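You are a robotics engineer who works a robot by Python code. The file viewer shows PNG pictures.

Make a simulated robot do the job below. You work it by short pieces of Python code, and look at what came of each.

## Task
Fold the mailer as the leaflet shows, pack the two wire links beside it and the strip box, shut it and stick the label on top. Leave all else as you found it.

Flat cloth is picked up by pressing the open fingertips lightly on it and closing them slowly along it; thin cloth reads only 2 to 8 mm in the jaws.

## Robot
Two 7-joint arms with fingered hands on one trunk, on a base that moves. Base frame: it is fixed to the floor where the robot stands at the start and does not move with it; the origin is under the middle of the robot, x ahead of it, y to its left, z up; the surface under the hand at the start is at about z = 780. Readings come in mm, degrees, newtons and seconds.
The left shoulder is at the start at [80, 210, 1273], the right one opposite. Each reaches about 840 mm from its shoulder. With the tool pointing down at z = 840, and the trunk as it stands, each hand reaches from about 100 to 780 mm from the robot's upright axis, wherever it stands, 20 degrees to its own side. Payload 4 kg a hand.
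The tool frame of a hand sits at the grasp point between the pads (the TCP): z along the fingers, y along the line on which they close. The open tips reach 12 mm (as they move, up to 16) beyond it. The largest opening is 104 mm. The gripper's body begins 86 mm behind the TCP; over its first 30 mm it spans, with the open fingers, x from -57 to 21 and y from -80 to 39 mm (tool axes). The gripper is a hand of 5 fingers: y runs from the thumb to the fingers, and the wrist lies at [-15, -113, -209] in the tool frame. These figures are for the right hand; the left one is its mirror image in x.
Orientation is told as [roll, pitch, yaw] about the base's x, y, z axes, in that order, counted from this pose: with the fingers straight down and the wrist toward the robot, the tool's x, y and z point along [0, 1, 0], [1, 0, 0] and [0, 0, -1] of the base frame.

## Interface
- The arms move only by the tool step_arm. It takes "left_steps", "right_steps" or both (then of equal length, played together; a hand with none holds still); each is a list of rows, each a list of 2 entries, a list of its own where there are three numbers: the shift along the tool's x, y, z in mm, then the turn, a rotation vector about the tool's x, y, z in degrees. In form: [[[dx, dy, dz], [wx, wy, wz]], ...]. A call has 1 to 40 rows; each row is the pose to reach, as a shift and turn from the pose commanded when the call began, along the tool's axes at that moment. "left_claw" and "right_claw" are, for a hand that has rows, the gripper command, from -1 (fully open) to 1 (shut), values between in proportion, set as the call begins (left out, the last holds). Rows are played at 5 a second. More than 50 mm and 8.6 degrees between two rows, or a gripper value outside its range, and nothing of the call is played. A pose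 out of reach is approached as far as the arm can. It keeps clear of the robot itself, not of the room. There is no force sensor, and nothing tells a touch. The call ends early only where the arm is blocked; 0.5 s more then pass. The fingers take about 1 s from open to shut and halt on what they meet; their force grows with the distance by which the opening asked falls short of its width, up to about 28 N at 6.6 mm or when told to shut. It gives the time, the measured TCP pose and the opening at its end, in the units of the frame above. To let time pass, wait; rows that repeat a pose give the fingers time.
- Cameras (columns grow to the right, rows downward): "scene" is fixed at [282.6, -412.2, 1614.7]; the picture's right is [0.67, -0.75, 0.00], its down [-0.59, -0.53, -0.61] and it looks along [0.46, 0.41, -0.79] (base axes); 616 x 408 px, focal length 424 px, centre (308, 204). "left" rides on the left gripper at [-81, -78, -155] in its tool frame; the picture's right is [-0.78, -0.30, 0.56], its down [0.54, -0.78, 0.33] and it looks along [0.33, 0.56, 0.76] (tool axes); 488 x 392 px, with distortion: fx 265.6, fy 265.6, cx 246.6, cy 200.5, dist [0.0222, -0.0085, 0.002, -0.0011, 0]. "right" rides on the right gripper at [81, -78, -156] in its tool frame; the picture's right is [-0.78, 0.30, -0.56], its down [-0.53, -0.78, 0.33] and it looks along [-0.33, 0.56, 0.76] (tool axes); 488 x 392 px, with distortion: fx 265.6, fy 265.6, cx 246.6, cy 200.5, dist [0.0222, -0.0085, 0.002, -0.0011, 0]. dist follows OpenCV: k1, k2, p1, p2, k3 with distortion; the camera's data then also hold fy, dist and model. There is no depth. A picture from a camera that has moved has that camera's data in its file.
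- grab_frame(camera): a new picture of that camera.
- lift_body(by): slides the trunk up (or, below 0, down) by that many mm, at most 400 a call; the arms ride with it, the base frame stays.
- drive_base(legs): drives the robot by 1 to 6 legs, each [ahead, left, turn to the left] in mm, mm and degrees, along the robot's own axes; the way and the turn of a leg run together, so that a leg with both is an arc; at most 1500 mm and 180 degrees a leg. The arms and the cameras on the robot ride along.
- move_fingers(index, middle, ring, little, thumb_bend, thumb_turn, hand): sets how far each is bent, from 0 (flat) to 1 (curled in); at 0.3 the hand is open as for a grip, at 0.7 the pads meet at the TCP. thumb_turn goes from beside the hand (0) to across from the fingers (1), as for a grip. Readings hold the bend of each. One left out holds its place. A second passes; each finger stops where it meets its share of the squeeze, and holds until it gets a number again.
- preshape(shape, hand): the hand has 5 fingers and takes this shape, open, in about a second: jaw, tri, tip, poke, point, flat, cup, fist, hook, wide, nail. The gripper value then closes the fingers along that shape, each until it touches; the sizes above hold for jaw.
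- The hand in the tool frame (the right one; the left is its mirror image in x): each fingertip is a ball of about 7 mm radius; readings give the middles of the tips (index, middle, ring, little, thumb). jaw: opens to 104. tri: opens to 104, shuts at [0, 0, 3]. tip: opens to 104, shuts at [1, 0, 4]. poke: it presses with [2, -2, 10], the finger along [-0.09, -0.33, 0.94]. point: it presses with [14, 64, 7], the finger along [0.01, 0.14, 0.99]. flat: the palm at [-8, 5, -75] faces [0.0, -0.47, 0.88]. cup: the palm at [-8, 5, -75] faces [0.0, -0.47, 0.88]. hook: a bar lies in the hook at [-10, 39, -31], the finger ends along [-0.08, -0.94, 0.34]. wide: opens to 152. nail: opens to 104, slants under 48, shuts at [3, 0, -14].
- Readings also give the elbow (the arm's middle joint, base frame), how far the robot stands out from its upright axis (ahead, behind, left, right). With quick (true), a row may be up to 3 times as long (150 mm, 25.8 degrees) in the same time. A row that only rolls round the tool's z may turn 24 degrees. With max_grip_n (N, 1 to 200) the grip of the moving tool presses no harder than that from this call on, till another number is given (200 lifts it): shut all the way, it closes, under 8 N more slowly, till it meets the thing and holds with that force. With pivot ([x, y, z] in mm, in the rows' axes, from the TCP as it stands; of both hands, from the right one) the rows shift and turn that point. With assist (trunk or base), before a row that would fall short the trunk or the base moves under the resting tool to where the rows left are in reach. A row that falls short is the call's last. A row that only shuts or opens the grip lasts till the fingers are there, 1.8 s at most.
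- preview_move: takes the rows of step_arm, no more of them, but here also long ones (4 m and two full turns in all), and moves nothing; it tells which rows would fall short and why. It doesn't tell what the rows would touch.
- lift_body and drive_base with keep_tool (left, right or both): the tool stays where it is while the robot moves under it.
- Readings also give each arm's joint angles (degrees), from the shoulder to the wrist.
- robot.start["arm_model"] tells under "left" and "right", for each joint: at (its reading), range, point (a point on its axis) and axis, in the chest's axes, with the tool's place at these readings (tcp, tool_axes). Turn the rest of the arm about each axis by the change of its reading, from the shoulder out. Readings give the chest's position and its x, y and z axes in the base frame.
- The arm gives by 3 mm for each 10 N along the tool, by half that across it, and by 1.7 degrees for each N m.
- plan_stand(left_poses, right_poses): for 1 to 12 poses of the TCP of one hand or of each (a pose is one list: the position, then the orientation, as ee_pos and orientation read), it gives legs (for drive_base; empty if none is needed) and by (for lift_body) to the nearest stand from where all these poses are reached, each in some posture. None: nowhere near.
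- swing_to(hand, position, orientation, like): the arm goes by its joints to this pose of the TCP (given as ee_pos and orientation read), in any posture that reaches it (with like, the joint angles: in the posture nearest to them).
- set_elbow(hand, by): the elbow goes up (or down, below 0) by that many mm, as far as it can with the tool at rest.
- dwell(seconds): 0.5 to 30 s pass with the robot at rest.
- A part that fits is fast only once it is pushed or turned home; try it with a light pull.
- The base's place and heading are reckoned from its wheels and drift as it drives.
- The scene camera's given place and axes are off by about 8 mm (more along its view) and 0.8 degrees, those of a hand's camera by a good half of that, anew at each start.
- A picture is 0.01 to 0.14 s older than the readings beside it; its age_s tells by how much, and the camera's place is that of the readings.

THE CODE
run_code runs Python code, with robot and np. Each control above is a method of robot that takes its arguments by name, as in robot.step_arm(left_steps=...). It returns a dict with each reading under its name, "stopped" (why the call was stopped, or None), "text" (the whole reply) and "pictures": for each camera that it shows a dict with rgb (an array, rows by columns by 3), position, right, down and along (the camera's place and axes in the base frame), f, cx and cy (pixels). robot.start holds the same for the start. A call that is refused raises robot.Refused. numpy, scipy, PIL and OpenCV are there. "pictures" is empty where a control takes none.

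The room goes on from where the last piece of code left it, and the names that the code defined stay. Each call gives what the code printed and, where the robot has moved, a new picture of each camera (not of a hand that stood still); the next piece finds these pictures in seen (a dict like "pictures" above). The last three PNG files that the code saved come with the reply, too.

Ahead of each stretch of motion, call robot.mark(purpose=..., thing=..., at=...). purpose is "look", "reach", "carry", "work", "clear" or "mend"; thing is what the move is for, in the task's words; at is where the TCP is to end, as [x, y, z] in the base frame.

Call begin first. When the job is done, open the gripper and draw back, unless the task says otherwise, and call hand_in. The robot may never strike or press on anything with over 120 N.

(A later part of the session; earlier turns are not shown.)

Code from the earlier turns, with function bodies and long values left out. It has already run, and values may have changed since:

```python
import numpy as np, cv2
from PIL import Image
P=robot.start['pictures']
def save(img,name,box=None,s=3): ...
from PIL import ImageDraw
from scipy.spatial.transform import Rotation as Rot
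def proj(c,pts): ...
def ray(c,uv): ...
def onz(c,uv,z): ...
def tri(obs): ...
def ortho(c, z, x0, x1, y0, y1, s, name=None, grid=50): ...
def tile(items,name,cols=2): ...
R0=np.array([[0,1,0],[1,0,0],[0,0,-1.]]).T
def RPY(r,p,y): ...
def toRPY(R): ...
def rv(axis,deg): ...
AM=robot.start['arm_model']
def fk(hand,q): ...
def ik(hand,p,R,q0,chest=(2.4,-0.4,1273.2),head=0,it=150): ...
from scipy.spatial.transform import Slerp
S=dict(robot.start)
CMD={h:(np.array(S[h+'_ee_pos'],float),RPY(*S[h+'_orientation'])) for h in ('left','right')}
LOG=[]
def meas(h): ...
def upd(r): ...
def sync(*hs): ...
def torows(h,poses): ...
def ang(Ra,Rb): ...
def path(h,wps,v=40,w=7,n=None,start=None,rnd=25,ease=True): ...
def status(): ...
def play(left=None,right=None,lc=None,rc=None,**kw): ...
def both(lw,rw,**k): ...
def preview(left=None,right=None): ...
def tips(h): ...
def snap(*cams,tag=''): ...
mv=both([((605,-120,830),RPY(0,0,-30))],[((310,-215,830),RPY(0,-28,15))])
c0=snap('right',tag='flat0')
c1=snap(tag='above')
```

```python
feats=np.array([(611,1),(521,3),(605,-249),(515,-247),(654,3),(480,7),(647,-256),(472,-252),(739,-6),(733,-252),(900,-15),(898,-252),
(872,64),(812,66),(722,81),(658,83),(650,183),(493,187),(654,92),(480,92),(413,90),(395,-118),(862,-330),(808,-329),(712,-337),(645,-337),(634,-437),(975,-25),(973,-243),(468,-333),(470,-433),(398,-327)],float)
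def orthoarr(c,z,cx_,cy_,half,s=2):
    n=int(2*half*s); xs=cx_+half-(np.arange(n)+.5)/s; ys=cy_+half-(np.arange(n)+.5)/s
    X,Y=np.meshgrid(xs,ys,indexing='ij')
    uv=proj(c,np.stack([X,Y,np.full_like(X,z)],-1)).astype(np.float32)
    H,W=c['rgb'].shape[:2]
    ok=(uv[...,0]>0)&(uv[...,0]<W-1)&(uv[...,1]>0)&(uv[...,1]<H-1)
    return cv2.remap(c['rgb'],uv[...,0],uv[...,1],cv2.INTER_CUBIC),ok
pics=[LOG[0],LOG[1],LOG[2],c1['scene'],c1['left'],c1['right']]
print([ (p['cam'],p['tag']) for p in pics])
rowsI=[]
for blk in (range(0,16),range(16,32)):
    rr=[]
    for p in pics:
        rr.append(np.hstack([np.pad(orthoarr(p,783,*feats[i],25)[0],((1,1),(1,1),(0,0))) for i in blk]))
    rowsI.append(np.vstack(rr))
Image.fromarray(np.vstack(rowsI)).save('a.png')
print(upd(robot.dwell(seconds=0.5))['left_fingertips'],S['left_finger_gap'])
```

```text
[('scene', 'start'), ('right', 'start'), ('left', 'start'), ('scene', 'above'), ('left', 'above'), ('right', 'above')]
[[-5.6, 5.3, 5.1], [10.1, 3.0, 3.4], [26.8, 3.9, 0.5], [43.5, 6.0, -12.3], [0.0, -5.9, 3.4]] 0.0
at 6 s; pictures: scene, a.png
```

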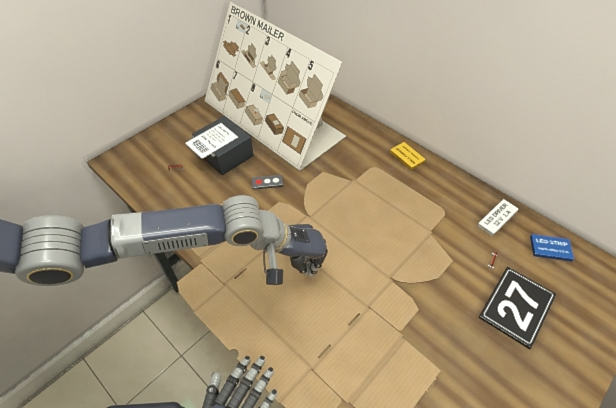

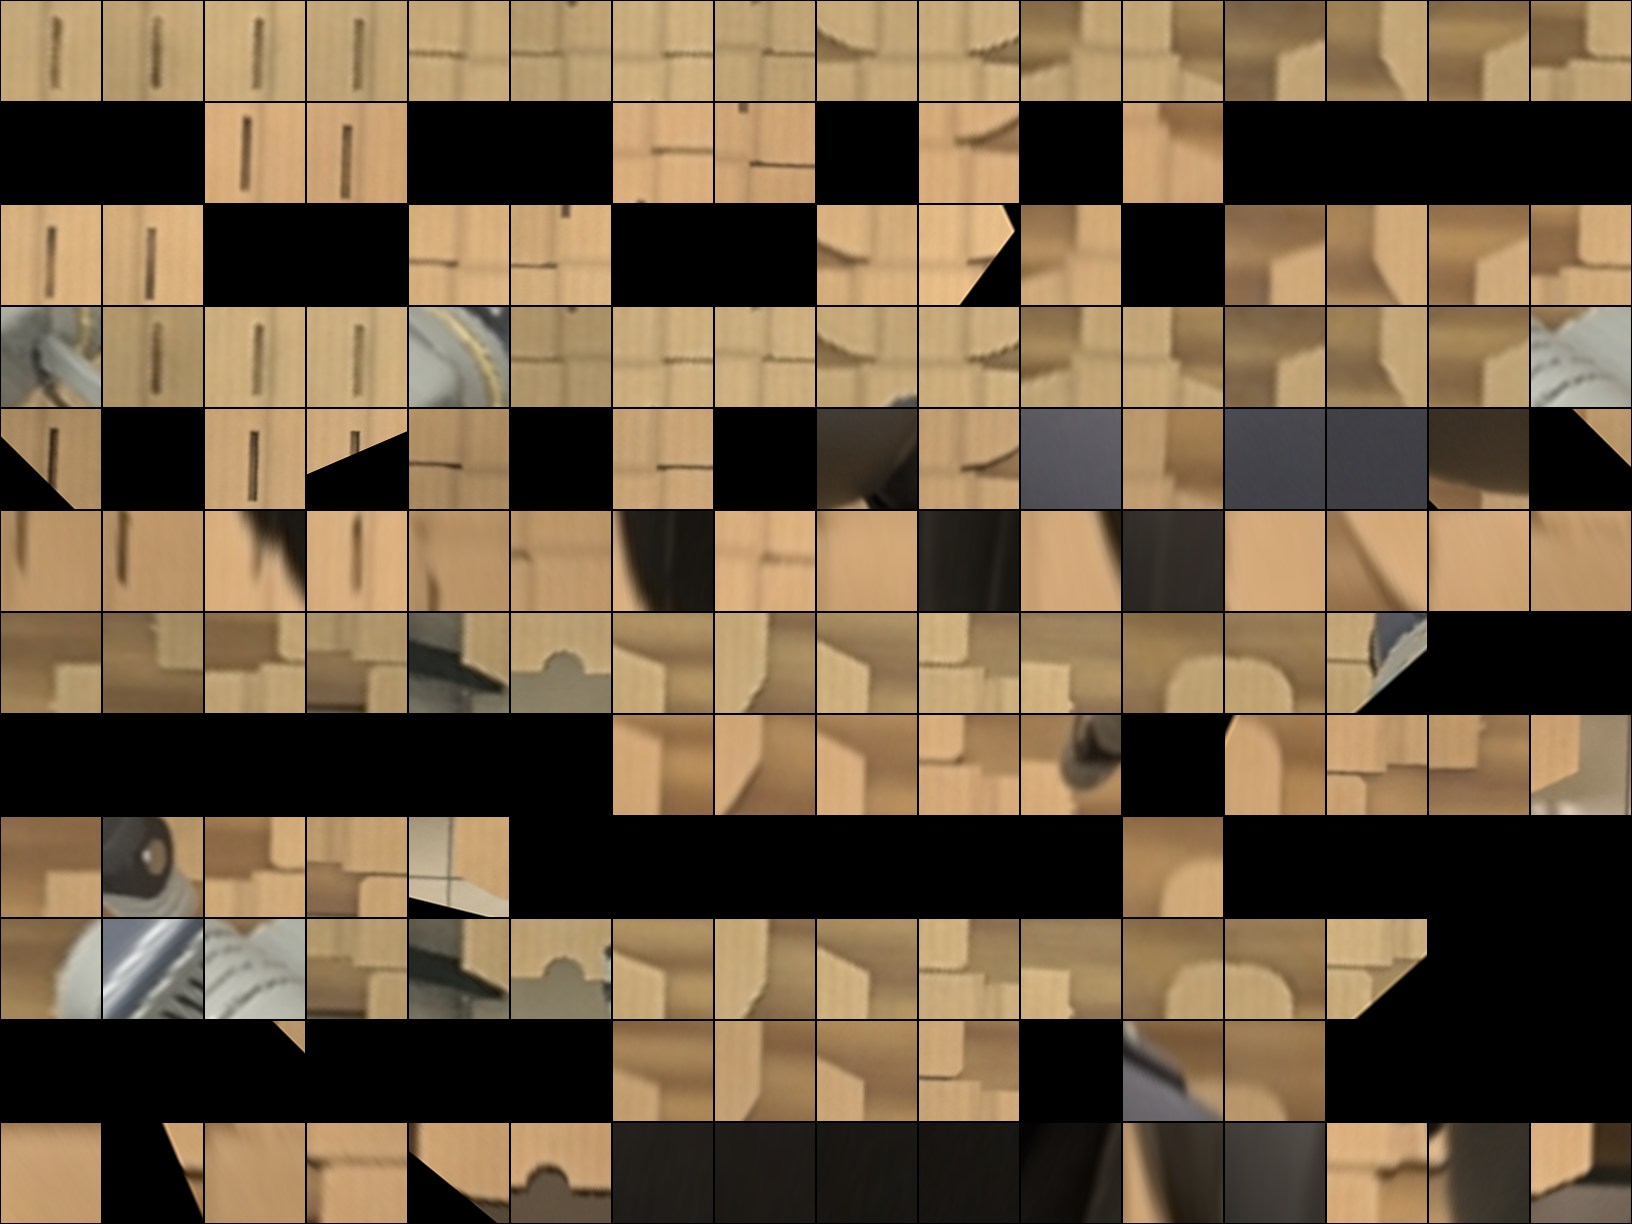

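```python
def tipsof(pic,h):
    s=pic['S'];return np.array(s[h+'_ee_pos'])+np.array(s[h+'_fingertips'])@RPY(*s[h+'_orientation']).T
def zoom(pic,box,s,pts=None,lines=None,ticks=10):
    im=Image.fromarray(pic['rgb']).crop(box); im=im.resize((int(im.width*s),int(im.height*s)),Image.BICUBIC)
    d=ImageDraw.Draw(im,'RGBA')
    f=lambda uv:((uv[0]+.5-box[0])*s,(uv[1]+.5-box[1])*s)
    if ticks:
        for u in range(int(np.ceil(box[0]/ticks)*ticks),box[2],ticks):
            x=f((u,0))[0]; d.line([(x,0),(x,6)],fill=(255,0,0)); d.text((x+2,5),str(u),fill=(255,0,0))
        for v in range(int(np.ceil(box[1]/ticks)*ticks),box[3],ticks):
            y=f((0,v))[1]; d.line([(0,y),(6,y)],fill=(255,0,0)); d.text((8,y-5),str(v),fill=(255,0,0))
    if pts is not None:
        for p in pts:
            x,y=f(proj(pic,np.array(p,float)[None])[0]); r=7*pic['f']/np.linalg.norm(p-pic['position'])*s
            d.ellipse([x-r,y-r,x+r,y+r],outline=(0,255,0)); d.point((x,y),fill=(0,255,0))
    if lines is not None:
        for L in lines:
            L=np.array(L,float); LL=np.vstack([np.linspace(a,b,8) for a,b in zip(L[:-1],L[1:])])
            uv=proj(pic,LL)
            for a,b in zip(uv[:-1],uv[1:]):
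                if np.abs(a).max()<3000 and np.abs(b).max()<3000: d.line([f(a),f(b)],fill=(0,255,255,200))
    return im
def grid(ims,name,cols=2):
    w=max(i.width for i in ims);h=max(i.height for i in ims)
    out=Image.new('RGB',(w*cols,h*((len(ims)+cols-1)//cols)))
    for k,i in enumerate(ims): out.paste(i,((k%cols)*w,(k//cols)*h))
    out.save(name)
grid([zoom(c1['scene'],(205,345,285,405),7,tipsof(c1['scene'],'right')),
zoom(LOG[0],(155,165,235,225),7,tipsof(LOG[0],'left')),
zoom(c1['left'],(210,220,290,290),7,tipsof(c1['left'],'left')),
zoom(LOG[1],(240,160,320,220),7,tipsof(LOG[1],'right')),
zoom(LOG[1],(180,315,260,375),7,tipsof(LOG[1],'right')),
zoom(LOG[2],(240,305,320,365),7,tipsof(LOG[2],'left')),
zoom(c1['right'],(215,90,295,150),7,np.vstack([tipsof(c1['right'],'left'),tipsof(c1['right'],'right')])),
zoom(c1['scene'],(275,235,355,295),7,tipsof(c1['scene'],'left')),
zoom(LOG[2],(190,160,270,220),7,tipsof(LOG[2],'left'))],'a.png',3)
```

```text
at 6 s; pictures: a.png
```

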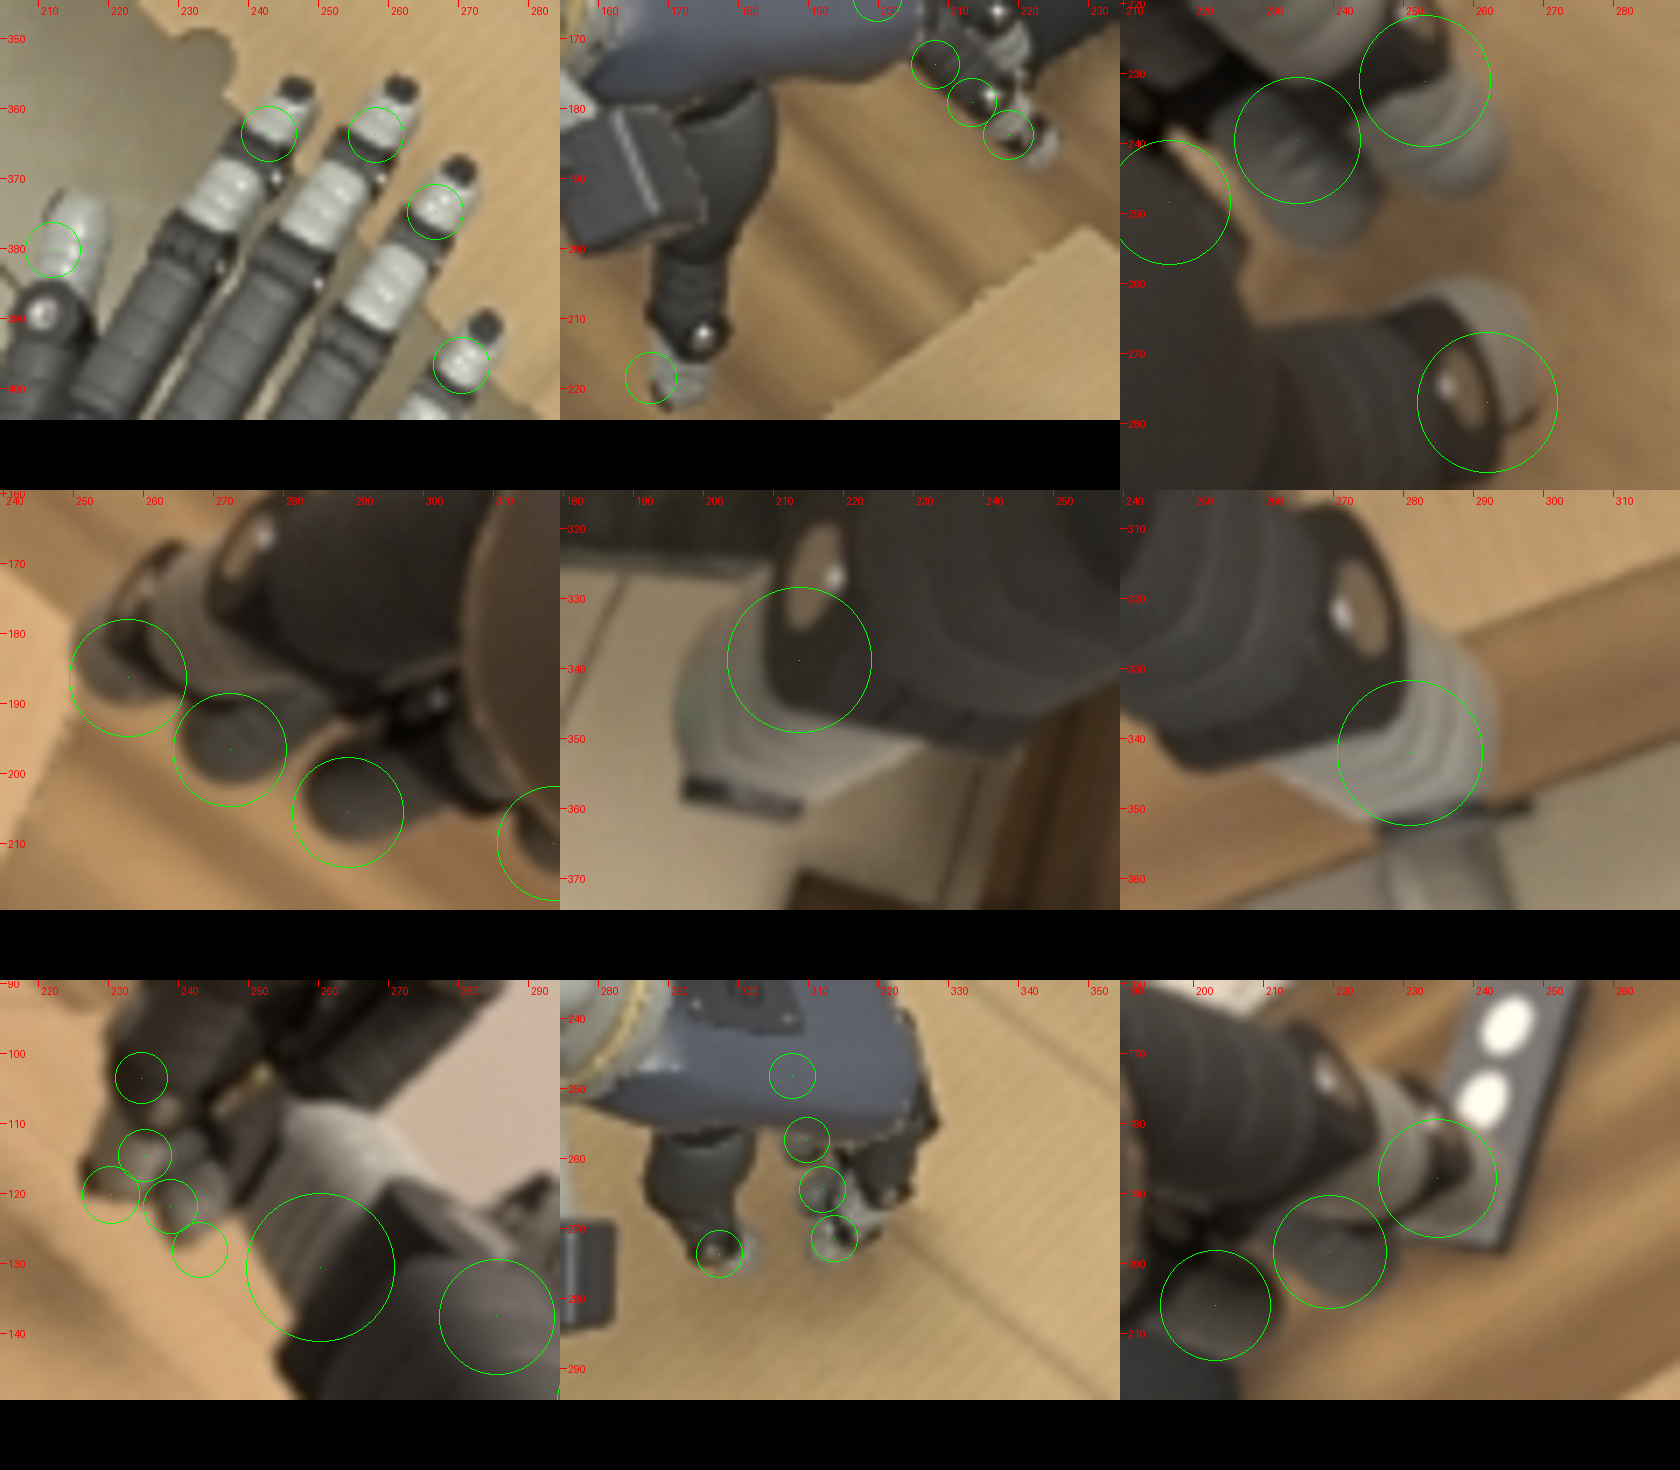

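```python
from scipy.optimize import least_squares
CAL={c:np.zeros(6) for c in('scene','left','right')}
def cal(pic,par=None):
    a=CAL[pic['cam']] if par is None else par
    raw=pic.get('raw',pic)
    M=np.array([raw['right'],raw['down'],raw['along']]).T
    M2=M@Rot.from_rotvec(np.radians(a[:3])).as_matrix()
    o=dict(pic);o['raw']=raw;o['position']=raw['position']+M@a[3:];o['right'],o['down'],o['along']=M2.T
    return o
T={0:{0:(56,53),1:(55,52),2:(54,53),3:(52,53),4:(58,53),5:(52,53),6:(52,53),7:(50,52),8:(60,54),9:(51,53),12:(55,55),13:(55,55),14:(56,53),16:(57,52),21:(54,40),22:(52,55),24:(52,54)},
1:{2:(42,51),3:(40,59),6:(40,48),7:(37,61),9:(38,39),22:(49,18),24:(48,43),31:(49,57)},
2:{0:(51,58),1:(49,59),4:(50,59),5:(47,62),8:(52,57),9:(50,57),12:(49,55),13:(49,56),14:(49,55),16:(47,56)},
4:{2:(50,58),4:(53,57),6:(46,59),9:(44,60),22:(47,66),24:(47,62)},
5:{1:(21,38),3:(51,43),7:(48,48),5:(22,45),21:(38,44),31:(62,48)}}
OBS=[]
for k,d in T.items():
    for f,(px,py) in d.items():
        OBS.append((pics[k],f,proj(pics[k],np.array([[feats[f][0]-(py-51)/2,feats[f][1]-(px-51)/2,783]]))[0]))
FIX=[]
for pic,h,d in ((c1['scene'],'right',{0:(246,359),1:(261,359),2:(269.5,370),3:(273.3,392.5),4:(215,375.5)}),(LOG[0],'left',{4:(171.5,219.3),0:(222,185)}),(LOG[1],'right',{0:(256.5,183.5),1:(272.5,194.3),2:(290,203)}),(LOG[2],'left',{1:(220,198),2:(203,205)})):
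    for i,uv in d.items(): FIX.append((pic,tipsof(pic,h)[i],np.array(uv)))
ids=sorted({f for _,f,_ in OBS})
def resid(x,show=False):
    par={'scene':x[0:6],'left':x[6:12],'right':x[12:18]};z=x[18];F=dict(zip(ids,x[19:].reshape(-1,2)))
    r=[]
    for pic,f,uv in OBS:
        e=proj(cal(pic,par[pic['cam']]),np.array([[*F[f],z]]))[0]-uv; r+=list(e/0.6)
        if show: print(pic['cam'],pic['tag'],f,e)
    for pic,p,uv in FIX:
        e=proj(cal(pic,par[pic['cam']]),p[None])[0]-uv; r+=list(e/1.2)
        if show: print('fix',pic['cam'],e)
    r+=list(x[0:3]/.5)+list(x[3:6]/np.array([5,5,9]))+list(x[6:9]/.35)+list(x[9:12]/3)+list(x[12:15]/.35)+list(x[15:18]/3)+[(z-783)/6]
    return np.array(r)
x0=np.r_[np.zeros(18),783,feats[ids].ravel()]
sol=least_squares(resid,x0,loss='soft_l1');x=sol.x
resid(x,True)
print(x[:19]);print(np.sqrt(np.diag(np.linalg.inv(sol.jac.T@sol.jac)))[:19])
CAL={'scene':x[0:6],'left':x[6:12],'right':x[12:18]};ZB=x[18]
print(dict(zip(ids,np.round(x[19:].reshape(-1,2),1).tolist())))
ortho(cal(LOG[0]),ZB,370,1000,-460,210,2.3,'a.png',grid=50)
```

```text
scene start 0 [0.33 0.19]
scene start 1 [-0.18  0.09]
scene start 2 [-0.1  -0.11]
scene start 3 [-0.09 -0.08]
scene start 4 [-0.29 -0.09]
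scene start 5 [0.04 0.46]
scene start 6 [-0.35 -0.19]
scene start 7 [-0.29 -0.33]
scene start 8 [-0.02 -0.16]
scene start 9 [-0.37 -0.23]
scene start 12 [ 0.43 -0.02]
scene start 13 [0.43 0.02]
scene start 14 [ 0.37 -0.02]
scene start 16 [ 0.07 -0.04]
scene start 21 [-0.21 -0.3 ]
scene start 22 [ 0.24 -0.14]
scene start 24 [-0.2 -0. ]
right start 2 [-0.12 -0.13]
right start 3 [-0.01 -0.06]
right start 6 [-0.22 -0.41]
right start 7 [0.08 0.04]
right start 9 [-0.13 -0.45]
right start 22 [-0.71  0.36]
right start 24 [-0.32 -0.34]
right start 31 [ 0.03 -0.17]
left start 0 [-0.11  0.16]
left start 1 [-0.48  0.62]
left start 4 [-0.31  0.02]
left start 5 [-0.34  0.16]
left start 8 [0.09 0.02]
left start 9 [-0.02 -0.05]
left start 12 [0.01 0.36]
left start 13 [-0.03  0.32]
left start 14 [-0.02  0.26]
left start 16 [0.01 0.05]
left above 2 [ 0.06 -0.18]
left above 4 [ 0.32 -0.14]
left above 6 [ 0.14 -0.58]
left above 9 [ 0.28 -0.49]
left above 22 [-0.15 -0.12]
left above 24 [-0.  -0.6]
right above 1 [0.79 0.56]
right above 3 [0.08 0.13]
right above 7 [0.04 0.17]
right above 5 [0.1  0.25]
right above 21 [0.05 0.19]
right above 31 [-0.18  0.31]
fix scene [0.19 1.65]
fix scene [0.21 1.77]
fix scene [0.13 1.47]
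fix scene [0.12 0.43]
fix scene [0.96 1.35]
fix scene [ 0.26 -0.67]
fix scene [-0.27 -0.23]
fix right [ 0.99 -0.57]
fix right [ 0.12 -0.63]
fix right [-0.03 -0.03]
fix left [0.11 1.24]
fix left [1.23 1.79]
[  0.7   -0.03   0.15  -2.68   9.51 -14.92   0.    -0.77   0.17   3.1   -0.68  -4.81  -0.43  -0.24  -0.14   1.51   0.75   7.51 783.87]
[0.3  0.22 0.16 3.36 4.83 2.44 0.19 0.2  0.14 1.1  1.13 1.27 0.19 0.26 0.13 1.29 1.04 1.08 0.73]
{0: [607.8, 1.7], 1: [516.3, 5.1], 2: [600.2, -250.1], 3: [508.9, -247.1], 4: [651.1, 4.4], 5: [473.9, 9.6], 6: [642.6, -255.7], 7: [466.0, -250.5], 8: [737.8, -5.9], 9: [730.0, -251.0], 12: [874.2, 67.3], 13: [812.7, 69.1], 14: [721.9, 83.9], 16: [649.2, 188.1], 21: [394.7, -116.9], 22: [860.4, -331.8], 24: [707.4, -338.2], 31: [395.7, -329.6]}
at 6 s; pictures: a.png
```

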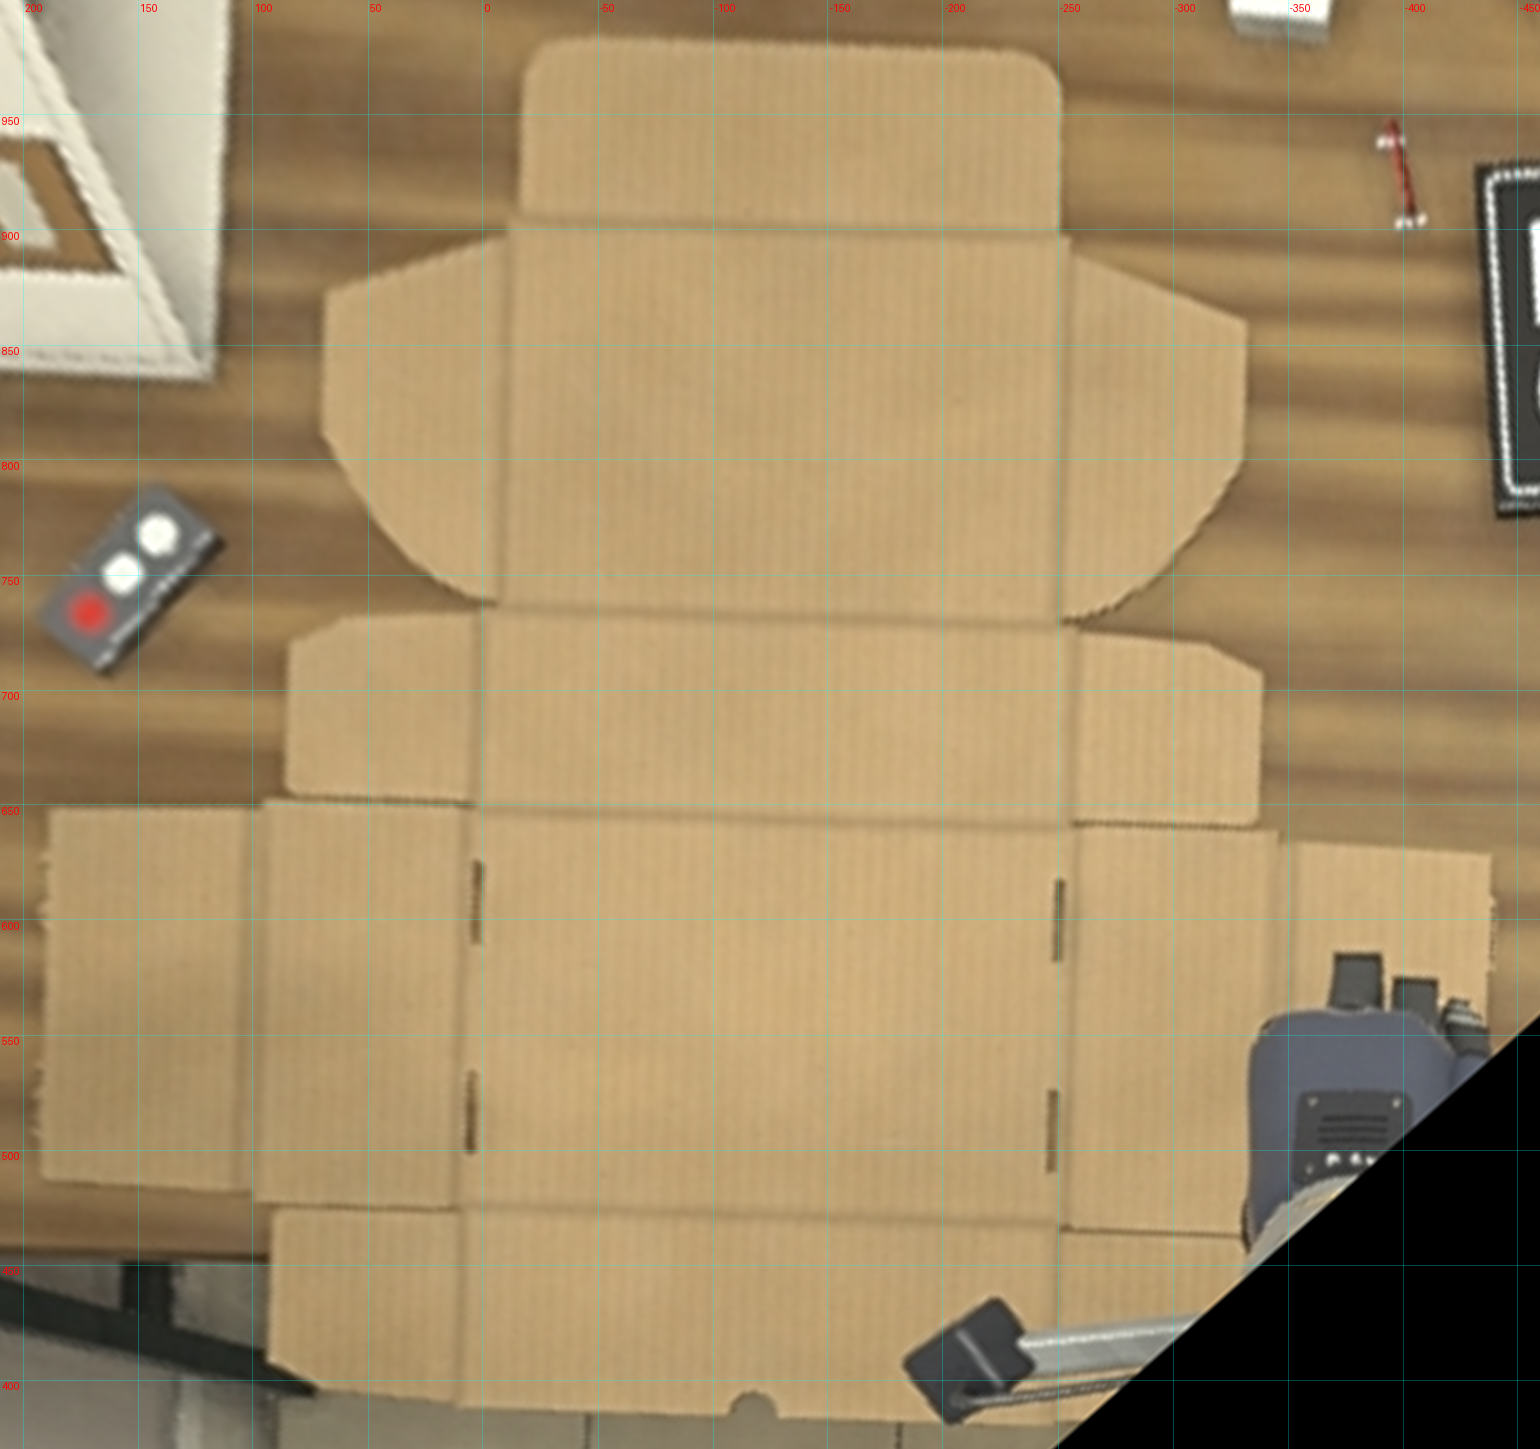

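```python
BOX=dict(c=np.array([557.9,-122.8,782.5]),yaw=-1.8)
def RB(): return rv([0,0,1],BOX['yaw'])
def B(u,v,h=0): return BOX['c']+RB()@np.array([u,v,h],float)
def toB(p): return (np.array(p)-BOX['c'])@RB()
def at(pt,R,tool): return (np.array(pt,float)-R@np.array(tool,float),R)
HD,HW=86.1,130.4
def blank(fw=0,bw=0,lid=0,tuck=0,efl=0,efr=0,ebl=0,ebr=0,sl=0,sr=0,tl=0,tr=0,il=0,ir=0,wl=0,wr=0,box=None):
    box=box or BOX
    def T(R=np.eye(3),t=(0,0,0)):
        M=np.eye(4);M[:3,:3]=R;M[:3,3]=t;return M
    W=T(rv([0,0,1],box['yaw']),box['c'])
    if 'tilt' in box: W=W@T(Rot.from_rotvec(np.radians([*box['tilt'],0])).as_matrix())
    out={}
    def put(n,M,poly): out[n]=(M@np.array([[a,b,0,1] for a,b in poly+poly[:1]]).T).T[:,:3]; out['_'+n]=M
    put('base',W,[(-HD,-HW),(-HD,HW),(HD,HW),(HD,-HW)])
    for s in(1,-1):
        for k in (1,-1): put('slot%d%d'%(s,k),W,[(k*27.7,s*124),(k*63.7,s*124),(k*63.7,s*128),(k*27.7,s*128)])
    F=W@T(t=(-HD,0,0))@T(rv([0,1,0],fw))
    put('fw',F,[(0,-127.7),(-86,-127.7),(-86,-11),(-78,-8),(-75,0),(-78,8),(-86,11),(-86,127.7),(0,127.7)])
    K=W@T(t=(HD,0,0))@T(rv([0,1,0],-bw))
    put('bw',K,[(0,-127.7),(88.5,-127.7),(88.5,127.7),(0,127.7)])
    L=K@T(t=(88.5,0,0))@T(rv([0,1,0],-lid))
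    put('lid',L,[(0,-121.3),(168,-121.3),(168,121.3),(0,121.3)])
    put('tuck',L@T(t=(168,0,0))@T(rv([0,1,0],-tuck)),[(0,-117),(64,-117),(76,-112),(81,-100),(81,100),(76,112),(64,117),(0,117)])
    for s,n,ef,eb,sw,tp,inn,wg in((1,'l',efl,ebl,sl,tl,il,wl),(-1,'r',efr,ebr,sr,tr,ir,wr)):
        put('ef'+n,F@T(t=(0,s*127.7,0))@T(rv([1,0,0],s*ef)),[(-3,0),(-3,s*84),(-72,s*84),(-84,s*62),(-84,0)])
        put('eb'+n,K@T(t=(0,s*127.7,0))@T(rv([1,0,0],s*eb)),[(3,0),(3,s*84),(72,s*84),(84,s*62),(84,0)])
        put('w'+n,L@T(t=(0,s*121.3,0))@T(rv([1,0,0],s*wg)),[(2,0),(4,s*16),(20,s*42),(45,s*62),(73,s*79),(135,s*79),(161,0)])
        Sd=W@T(t=(0,s*HW,0))@T(rv([1,0,0],s*sw))
        put('s'+n,Sd,[(-87.5,0),(-87.5,s*90),(87.5,s*90),(87.5,0)])
        Tp=Sd@T(t=(0,s*90,0))@T(rv([1,0,0],s*tp))
        put('t'+n,Tp,[(-83,0),(-83,s*6.5),(83,s*6.5),(83,0)])
        put('i'+n,Tp@T(t=(0,s*6.5,0))@T(rv([1,0,0],s*inn)),[(-83,0),(-80,s*86.5),(80,s*86.5),(83,0)])
    return out
def lines(m,keys=None): return [v for k,v in m.items() if k[0]!='_' and (keys is None or k in keys)]
def full(pic,s=2.5,**k):
    H,W_=pic['rgb'].shape[:2]; return zoom(cal(pic),(0,0,W_,H),s,ticks=20,**k)
ST={}
full(LOG[0],lines=lines(blank())).save('a.png')
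Rf=RPY(0,-28,15); MID=[-10.6,102.2,-15.6]
def fwpt(th,r=60,off=9,v=-30):
    t=np.radians(th); return B(-HD-r*np.cos(t)-off*np.sin(t),v,r*np.sin(t)-off*np.cos(t))
rw=[at((358,-165,830),Rf,MID),at((360,-152,764),Rf,MID),at(fwpt(0,off=17),Rf,MID)]
pr=path('right',rw,v=30,rnd=12)
pl=path('left',[((605,-120,793),RPY(0,0,-30))],n=len(pr))
print(np.array([p+R@MID for p,R in pr]))
arc=path('right',[at(fwpt(t),Rf,MID) for t in range(0,131,10)],v=15,rnd=0,start=pr[-1])
preview(right=pr+arc,left=pl)
```

```text
[[ 384.04 -193.99  876.17]
 [ 374.12 -182.94  858.57]
 [ 362.62 -170.13  838.13]
 [ 358.56 -161.39  811.67]
 [ 359.43 -155.72  782.89]
 [ 367.93 -151.5   764.71]
 [ 390.51 -149.72  764.9 ]
 [ 410.93 -148.2   765.5 ]]
every row is in reach
left fingertips at the last pose, as now bent (base frame): [[605.0, -126.0, 789.0], [611.0, -111.0, 790.0], [621.0, -98.0, 793.0], [631.0, -85.0, 805.0], [603.0, -118.0, 791.0]]
right fingertips at the last pose, as now bent (base frame): [[486.0, -131.0, 841.0], [503.0, -151.0, 840.0], [500.0, -174.0, 841.0], [480.0, -201.0, 837.0], [435.0, -115.0, 842.0]]
at 6 s; pictures: scene, a.png
```

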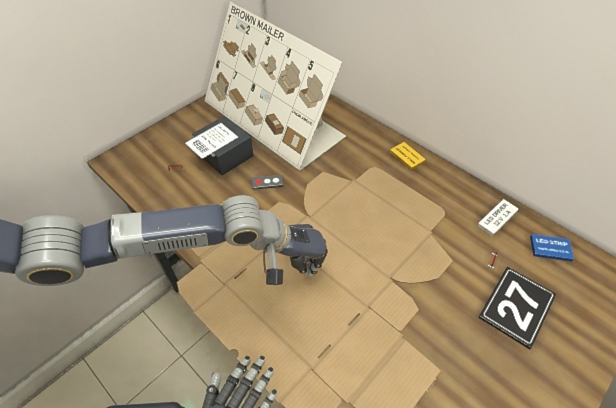

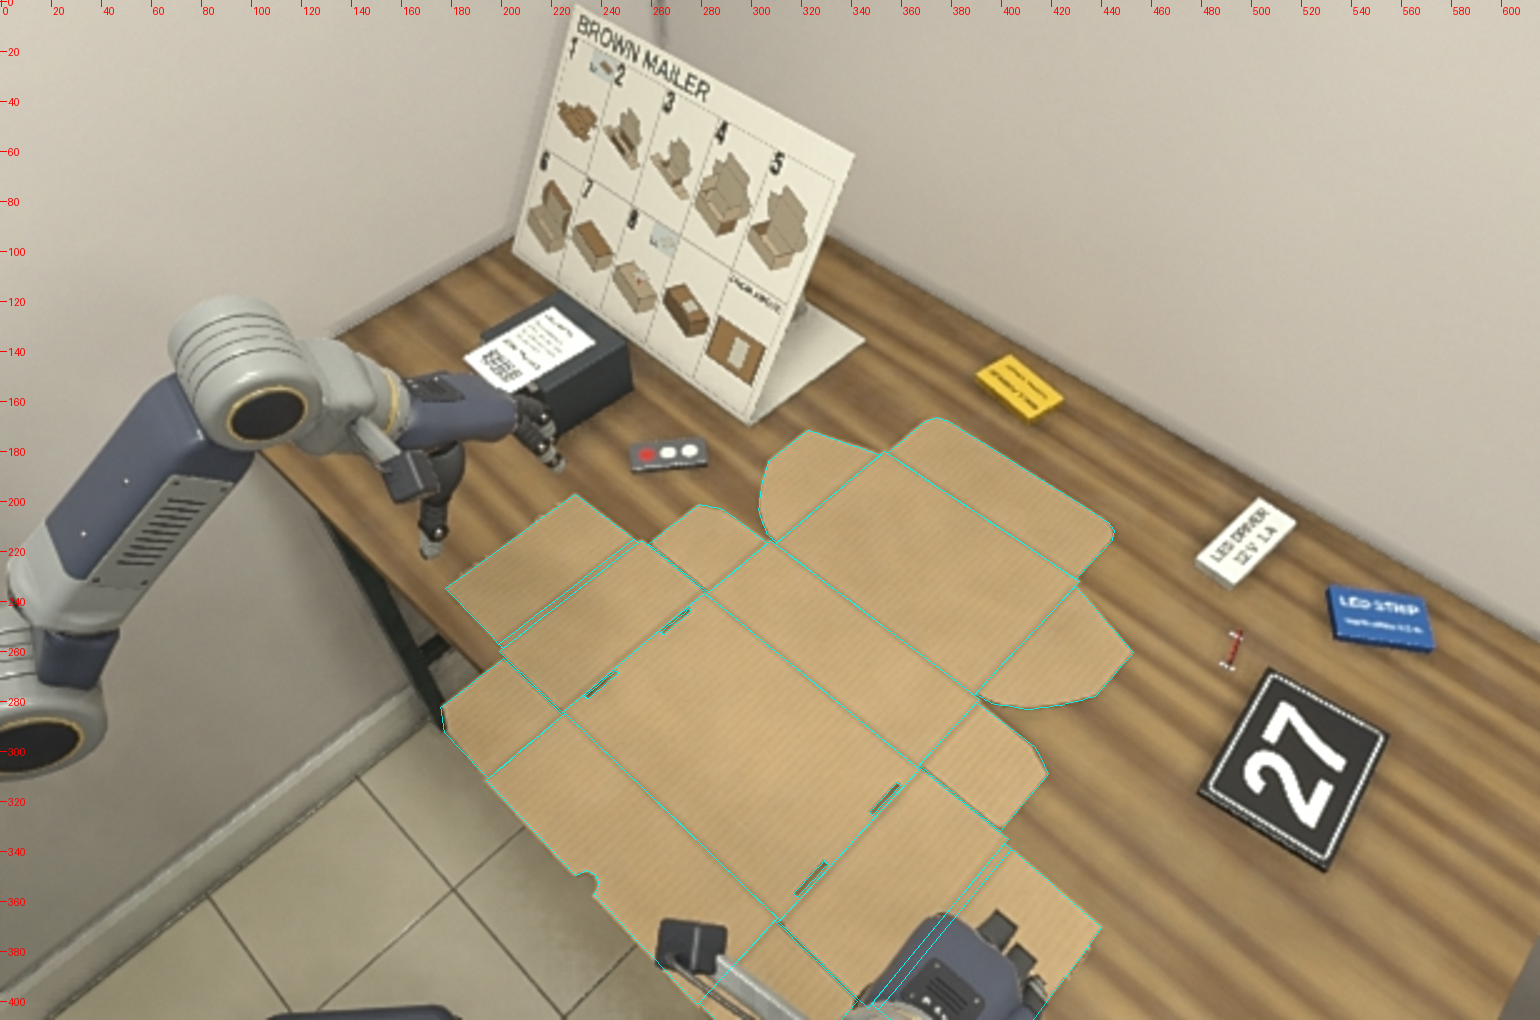

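```python
robot.mark(purpose='reach',thing='mailer front wall',at=[float(a) for a in pr[-1][0]])
pr=path('right',rw,v=25,rnd=10)
pl=path('left',[((605,-120,793),RPY(0,0,-30))],n=len(pr))
play(left=pl,right=pr)
status();print(tips('left'),S['left_fingertips']);print(tips('right'))
c=snap()
full(c['right'],2).save('a.png')
```

```text
left [ 605.1 -118.8  795. ] [  0.2  -0.3 -30.3] err [0.1 1.2 2. ] dang [ 0.  -0.4 -0.3] gap 0.0 q [-27.5, 47.6, -12.5, 29.1, 5.8, -38.9, 5.5] elb [267.4, 120.6, 1058.7]
right [ 327.3 -156.4  703.6] [ -0.1 -28.   15.2] err [-0.8  3.  -0.1] dang [-0.1 -0.   0.2] gap 96.0 q [19.7, -31.2, -1.5, 77.7, 113.1, -32.6, -133.3] elb [-84.0, -149.7, 1029.1]
t 8.1 chest [2.0, 0.1, 1273.4] [-1.8, 0.1, -0.2]
[[ 601.28 -123.97  792.67]
 [ 612.81 -111.59  791.65]
 [ 620.87  -96.97  795.21]
 [ 632.15  -84.27  807.48]
 [ 611.25 -120.55  796.64]] [[-6.4, -0.7, 2.3], [10.1, 3.0, 3.4], [26.8, 2.6, -0.1], [43.5, 6.0, -12.3], [1.6, 6.2, -1.6]]
[[ 394.5  -126.18  770.58]
 [ 410.82 -144.76  769.5 ]
 [ 408.14 -168.17  770.8 ]
 [ 388.95 -195.55  767.14]
 [ 343.4  -108.52  771.12]]
at 8 s; pictures: scene, right, left, a.png
```

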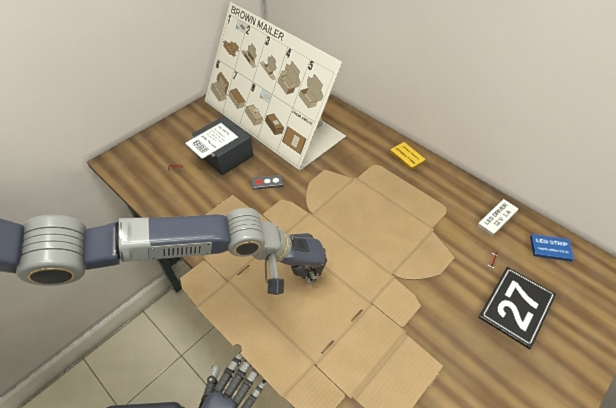

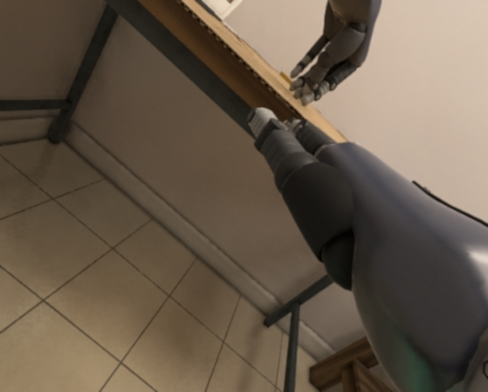

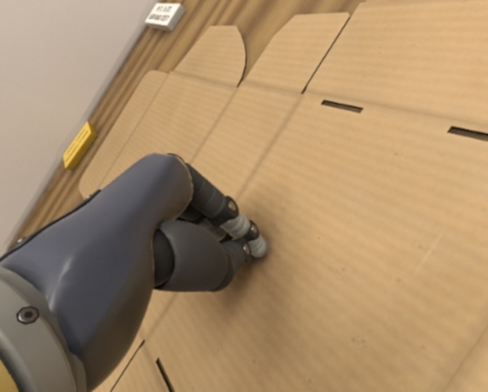

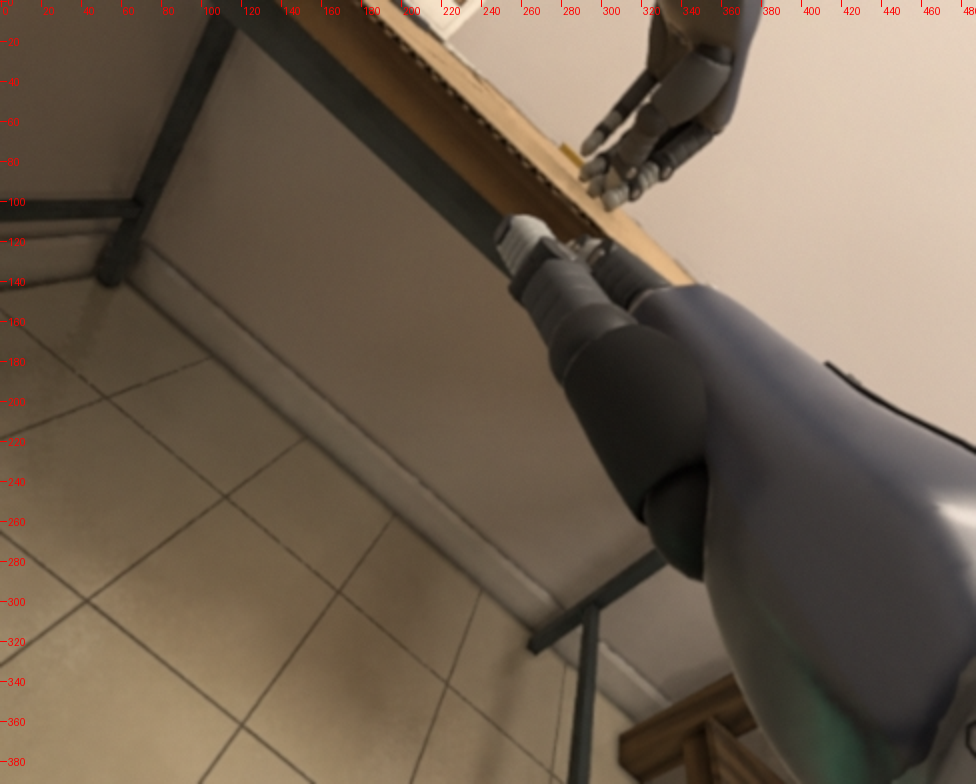

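```python
from scipy.optimize import minimize
from scipy.ndimage import gaussian_filter, map_coordinates
def edgescore(pic,L,G):
    a=np.vstack([l[:-1] for l in L]);b=np.vstack([l[1:] for l in L])
    n=np.maximum(1,np.round(np.linalg.norm(b-a,axis=1)/4.0+0.013)).astype(int)
    idx=np.repeat(np.arange(len(a)),n);t=np.concatenate([(np.arange(k)+.5)/k for k in n])
    p=a[idx]+(b-a)[idx]*t[:,None];d=(b-a)[idx];d/=np.linalg.norm(d,axis=1)[:,None]
    uv=proj(pic,p);tv=proj(pic,p+d)-uv;tv/=np.linalg.norm(tv,axis=1)[:,None]+1e-9
    co=[uv[:,1],uv[:,0]]
    g=0
    for gx,gy in G:
        g=g+(map_coordinates(gx,co,order=1)*-tv[:,1]+map_coordinates(gy,co,order=1)*tv[:,0])**2
    return np.sum(np.tanh(np.sqrt(g)/GS[0]))
GS=[8]
def fit(pics_,names,keys=None,sig=(3,1.5,0.8),apply=True):
    pcs=[cal(p) for p in pics_]
    def build(x):
        box=dict(BOX);box['c']=BOX['c'].copy();st=dict(ST)
        for n,v in zip(names,x):
            if n=='x': box['c'][0]+=v
            elif n=='y': box['c'][1]+=v
            elif n=='z': box['c'][2]+=v
            elif n=='yaw': box['yaw']+=v/4
            else: st[n]=st.get(n,0)+v*0.6
        return box,st
    x=np.zeros(len(names))
    for s in sig:
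        Gs=[[(gaussian_filter(p['rgb'][...,k].astype(float),s,order=(0,1))*s,gaussian_filter(p['rgb'][...,k].astype(float),s,order=(1,0))*s) for k in range(3)] for p in pcs]
        def f(x):
            box,st=build(x);L=lines(blank(**st,box=box),keys)
            return -sum(edgescore(p,L,G) for p,G in zip(pcs,Gs))
        x=minimize(f,x,method='Nelder-Mead',options=dict(initial_simplex=np.vstack([x,x+np.eye(len(x))*s*1.5]),xatol=0.1,fatol=0.05,maxfev=150*len(x))).x
    box,st=build(x)
    print('fit',box['c'],round(box['yaw'],2),{k:round(v,1) for k,v in st.items()})
    if apply: BOX.update(box);ST.update(st)
    return box,st
def show(pic,name=None,s=2.5,keys=None,box=None,pts=None):
    H,W_=pic['rgb'].shape[:2]
    im=zoom(cal(pic),box or (0,0,W_,H),s,ticks=20,lines=lines(blank(**ST),keys),pts=pts)
    if name: im.save(name)
    return im
fit([c['scene']],['x','y','yaw'])
show(c['scene'],'a.png',4,box=(160,140,480,408));show(c['left'],'b.png')
print(S['right_fingertips'],S['right_bend'])
```

```text
fit [ 566.05 -120.3   782.5 ] -1.53 {}
[[11.5, 95.7, -25.0], [-10.7, 104.8, -18.9], [-32.6, 97.7, -24.1], [-54.0, 73.3, -32.9], [41.9, 56.5, -46.5]] [0.0, 0.0, 0.0, 0.02, 0.32, 0.0]
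at 8 s; pictures: a.png, b.png
```

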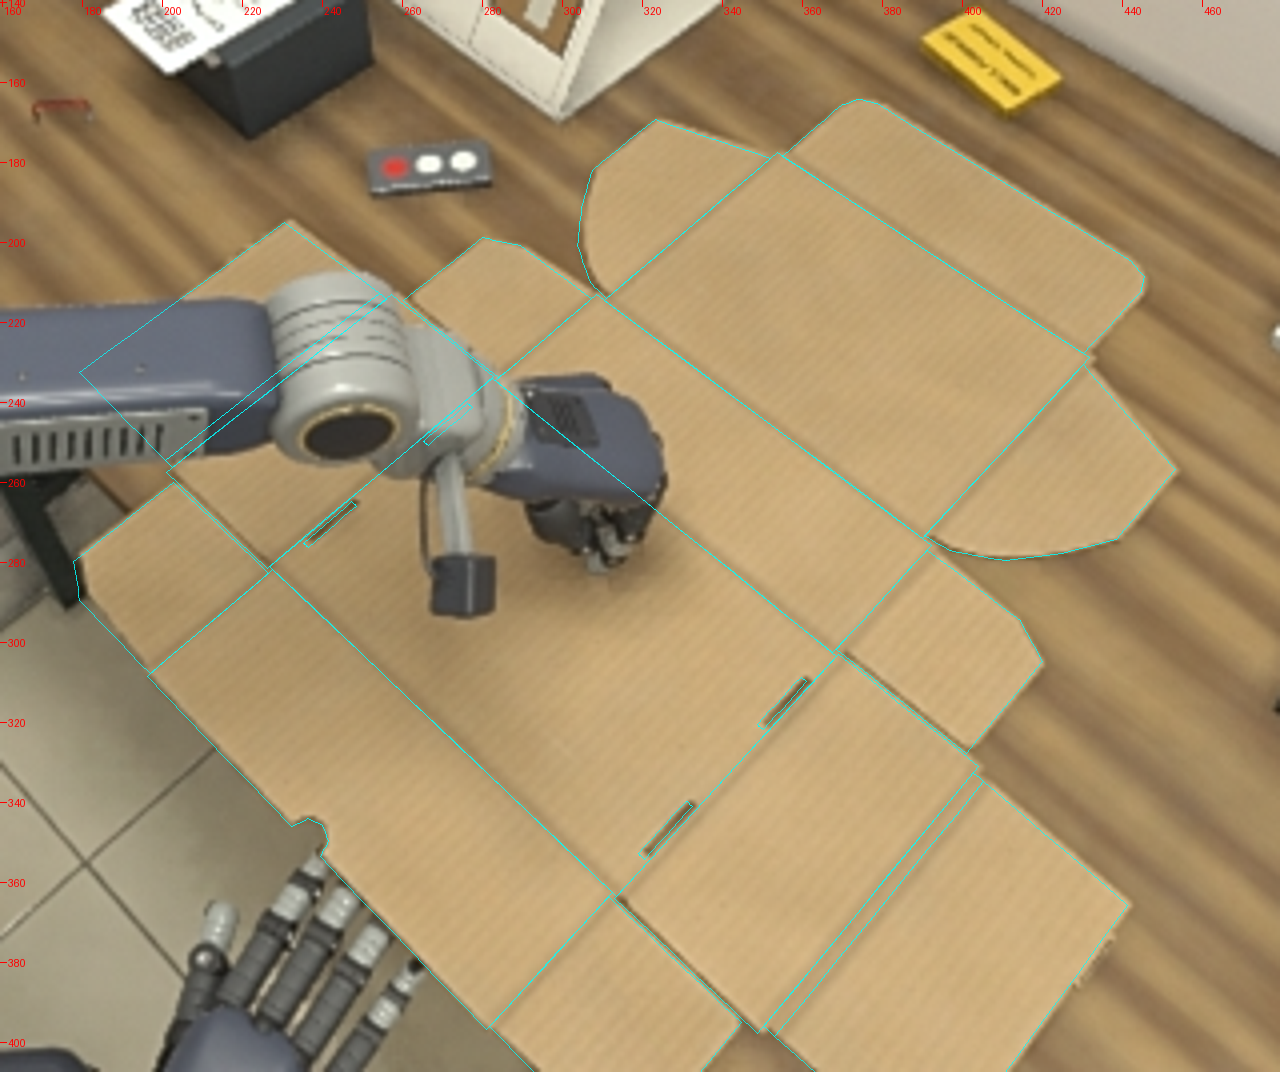

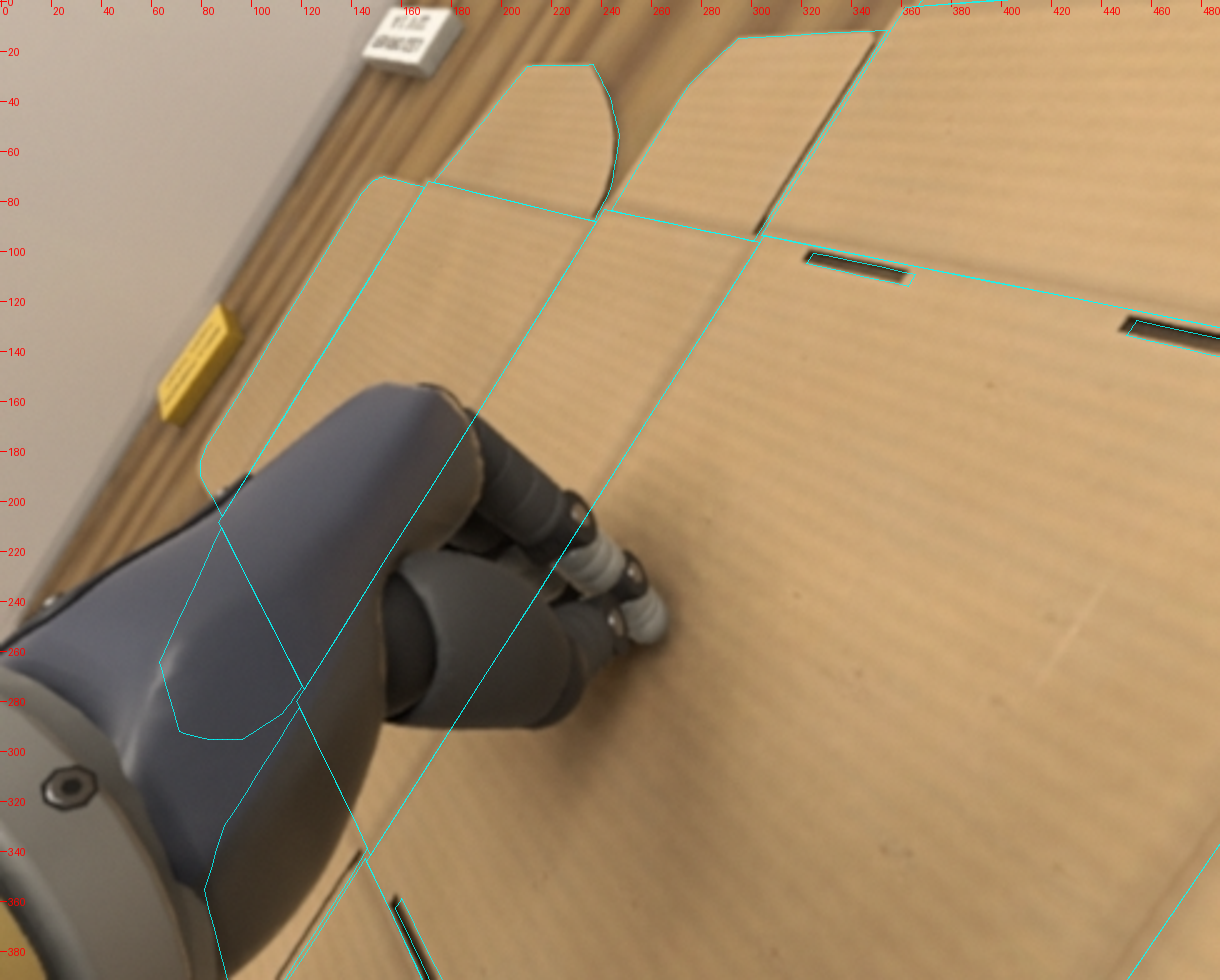

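```python
BOX['c']+=np.array([1,-0.5,0])
MID=[-10.7,104.8,-18.9]
robot.mark(purpose='work',thing='mailer front wall',at=[float(a) for a in at(fwpt(112),Rf,MID)[0]])
arc=path('right',[at(fwpt(t,r=61),Rf,MID) for t in range(0,113,8)],v=14,rnd=0)
play(right=arc);status()
ca=snap()
ST['fw']=108
fit([ca['scene']],['fw'],keys=['fw','efl','efr'])
show(ca['scene'],'a.png',4,box=(160,140,480,408))
print(toB(tips('right')))
play(right=path('right',[at(fwpt(t,r=61),Rf,MID) for t in (100,88,76,64,52)],v=20,rnd=0));status()
c=snap()
full(c['scene']).save('b.png');full(c['right']).save('c.png')
```

```text
left [ 611.9 -121.2  812.8] [ -0.3  -1.9 -30.1] err [ 6.9 -1.2 19.8] dang [-1.2 -1.5 -0.1] gap 0.0 q [-27.0, 48.2, -12.2, 30.6, 6.4, -39.5, 5.0] elb [270.9, 119.1, 1062.0]
right [ 406.7 -158.6  775.5] [ -0.2 -27.8  15.6] err [-4.4  1.6 -1. ] dang [-0.2  0.1  0.5] gap 96.0 q [-4.1, -24.7, 5.2, 90.8, 83.7, -15.5, -88.5] elb [-63.0, -217.3, 1009.8]
t 11.0 chest [-0.4, 0.8, 1273.8] [-1.8, 0.1, -0.2]
fit [ 567.05 -120.8   782.5 ] -1.53 {'fw': np.float64(125.4)}
[[ -92.92   -9.49   59.71]
 [ -77.09  -26.62   55.16]
 [ -77.39  -50.76   56.33]
 [ -96.33  -79.04   58.64]
 [-144.57    6.49   60.35]]
left [ 608.9 -121.9  805.2] [ -0.2  -1.2 -30.2] err [ 3.9 -1.9 12.2] dang [-0.8 -0.9 -0.2] gap 0.0 q [-27.2, 47.9, -12.3, 30.2, 6.3, -39.5, 5.1] elb [269.0, 115.9, 1056.6]
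right [ 352.3 -158.   758.9] [  0.3 -27.5  14.8] err [ 0.3  0.6 -0.2] dang [ 0.1  0.6 -0.1] gap 96.0 q [4.3, -33.2, 1.3, 91.5, 104.3, -19.1, -113.2] elb [-102.2, -196.8, 1033.5]
t 12.6 chest [1.7, -0.4, 1273.6] [-1.8, 0.1, -0.2]
at 13 s; pictures: scene, right, left, a.png, b.png, c.png
```

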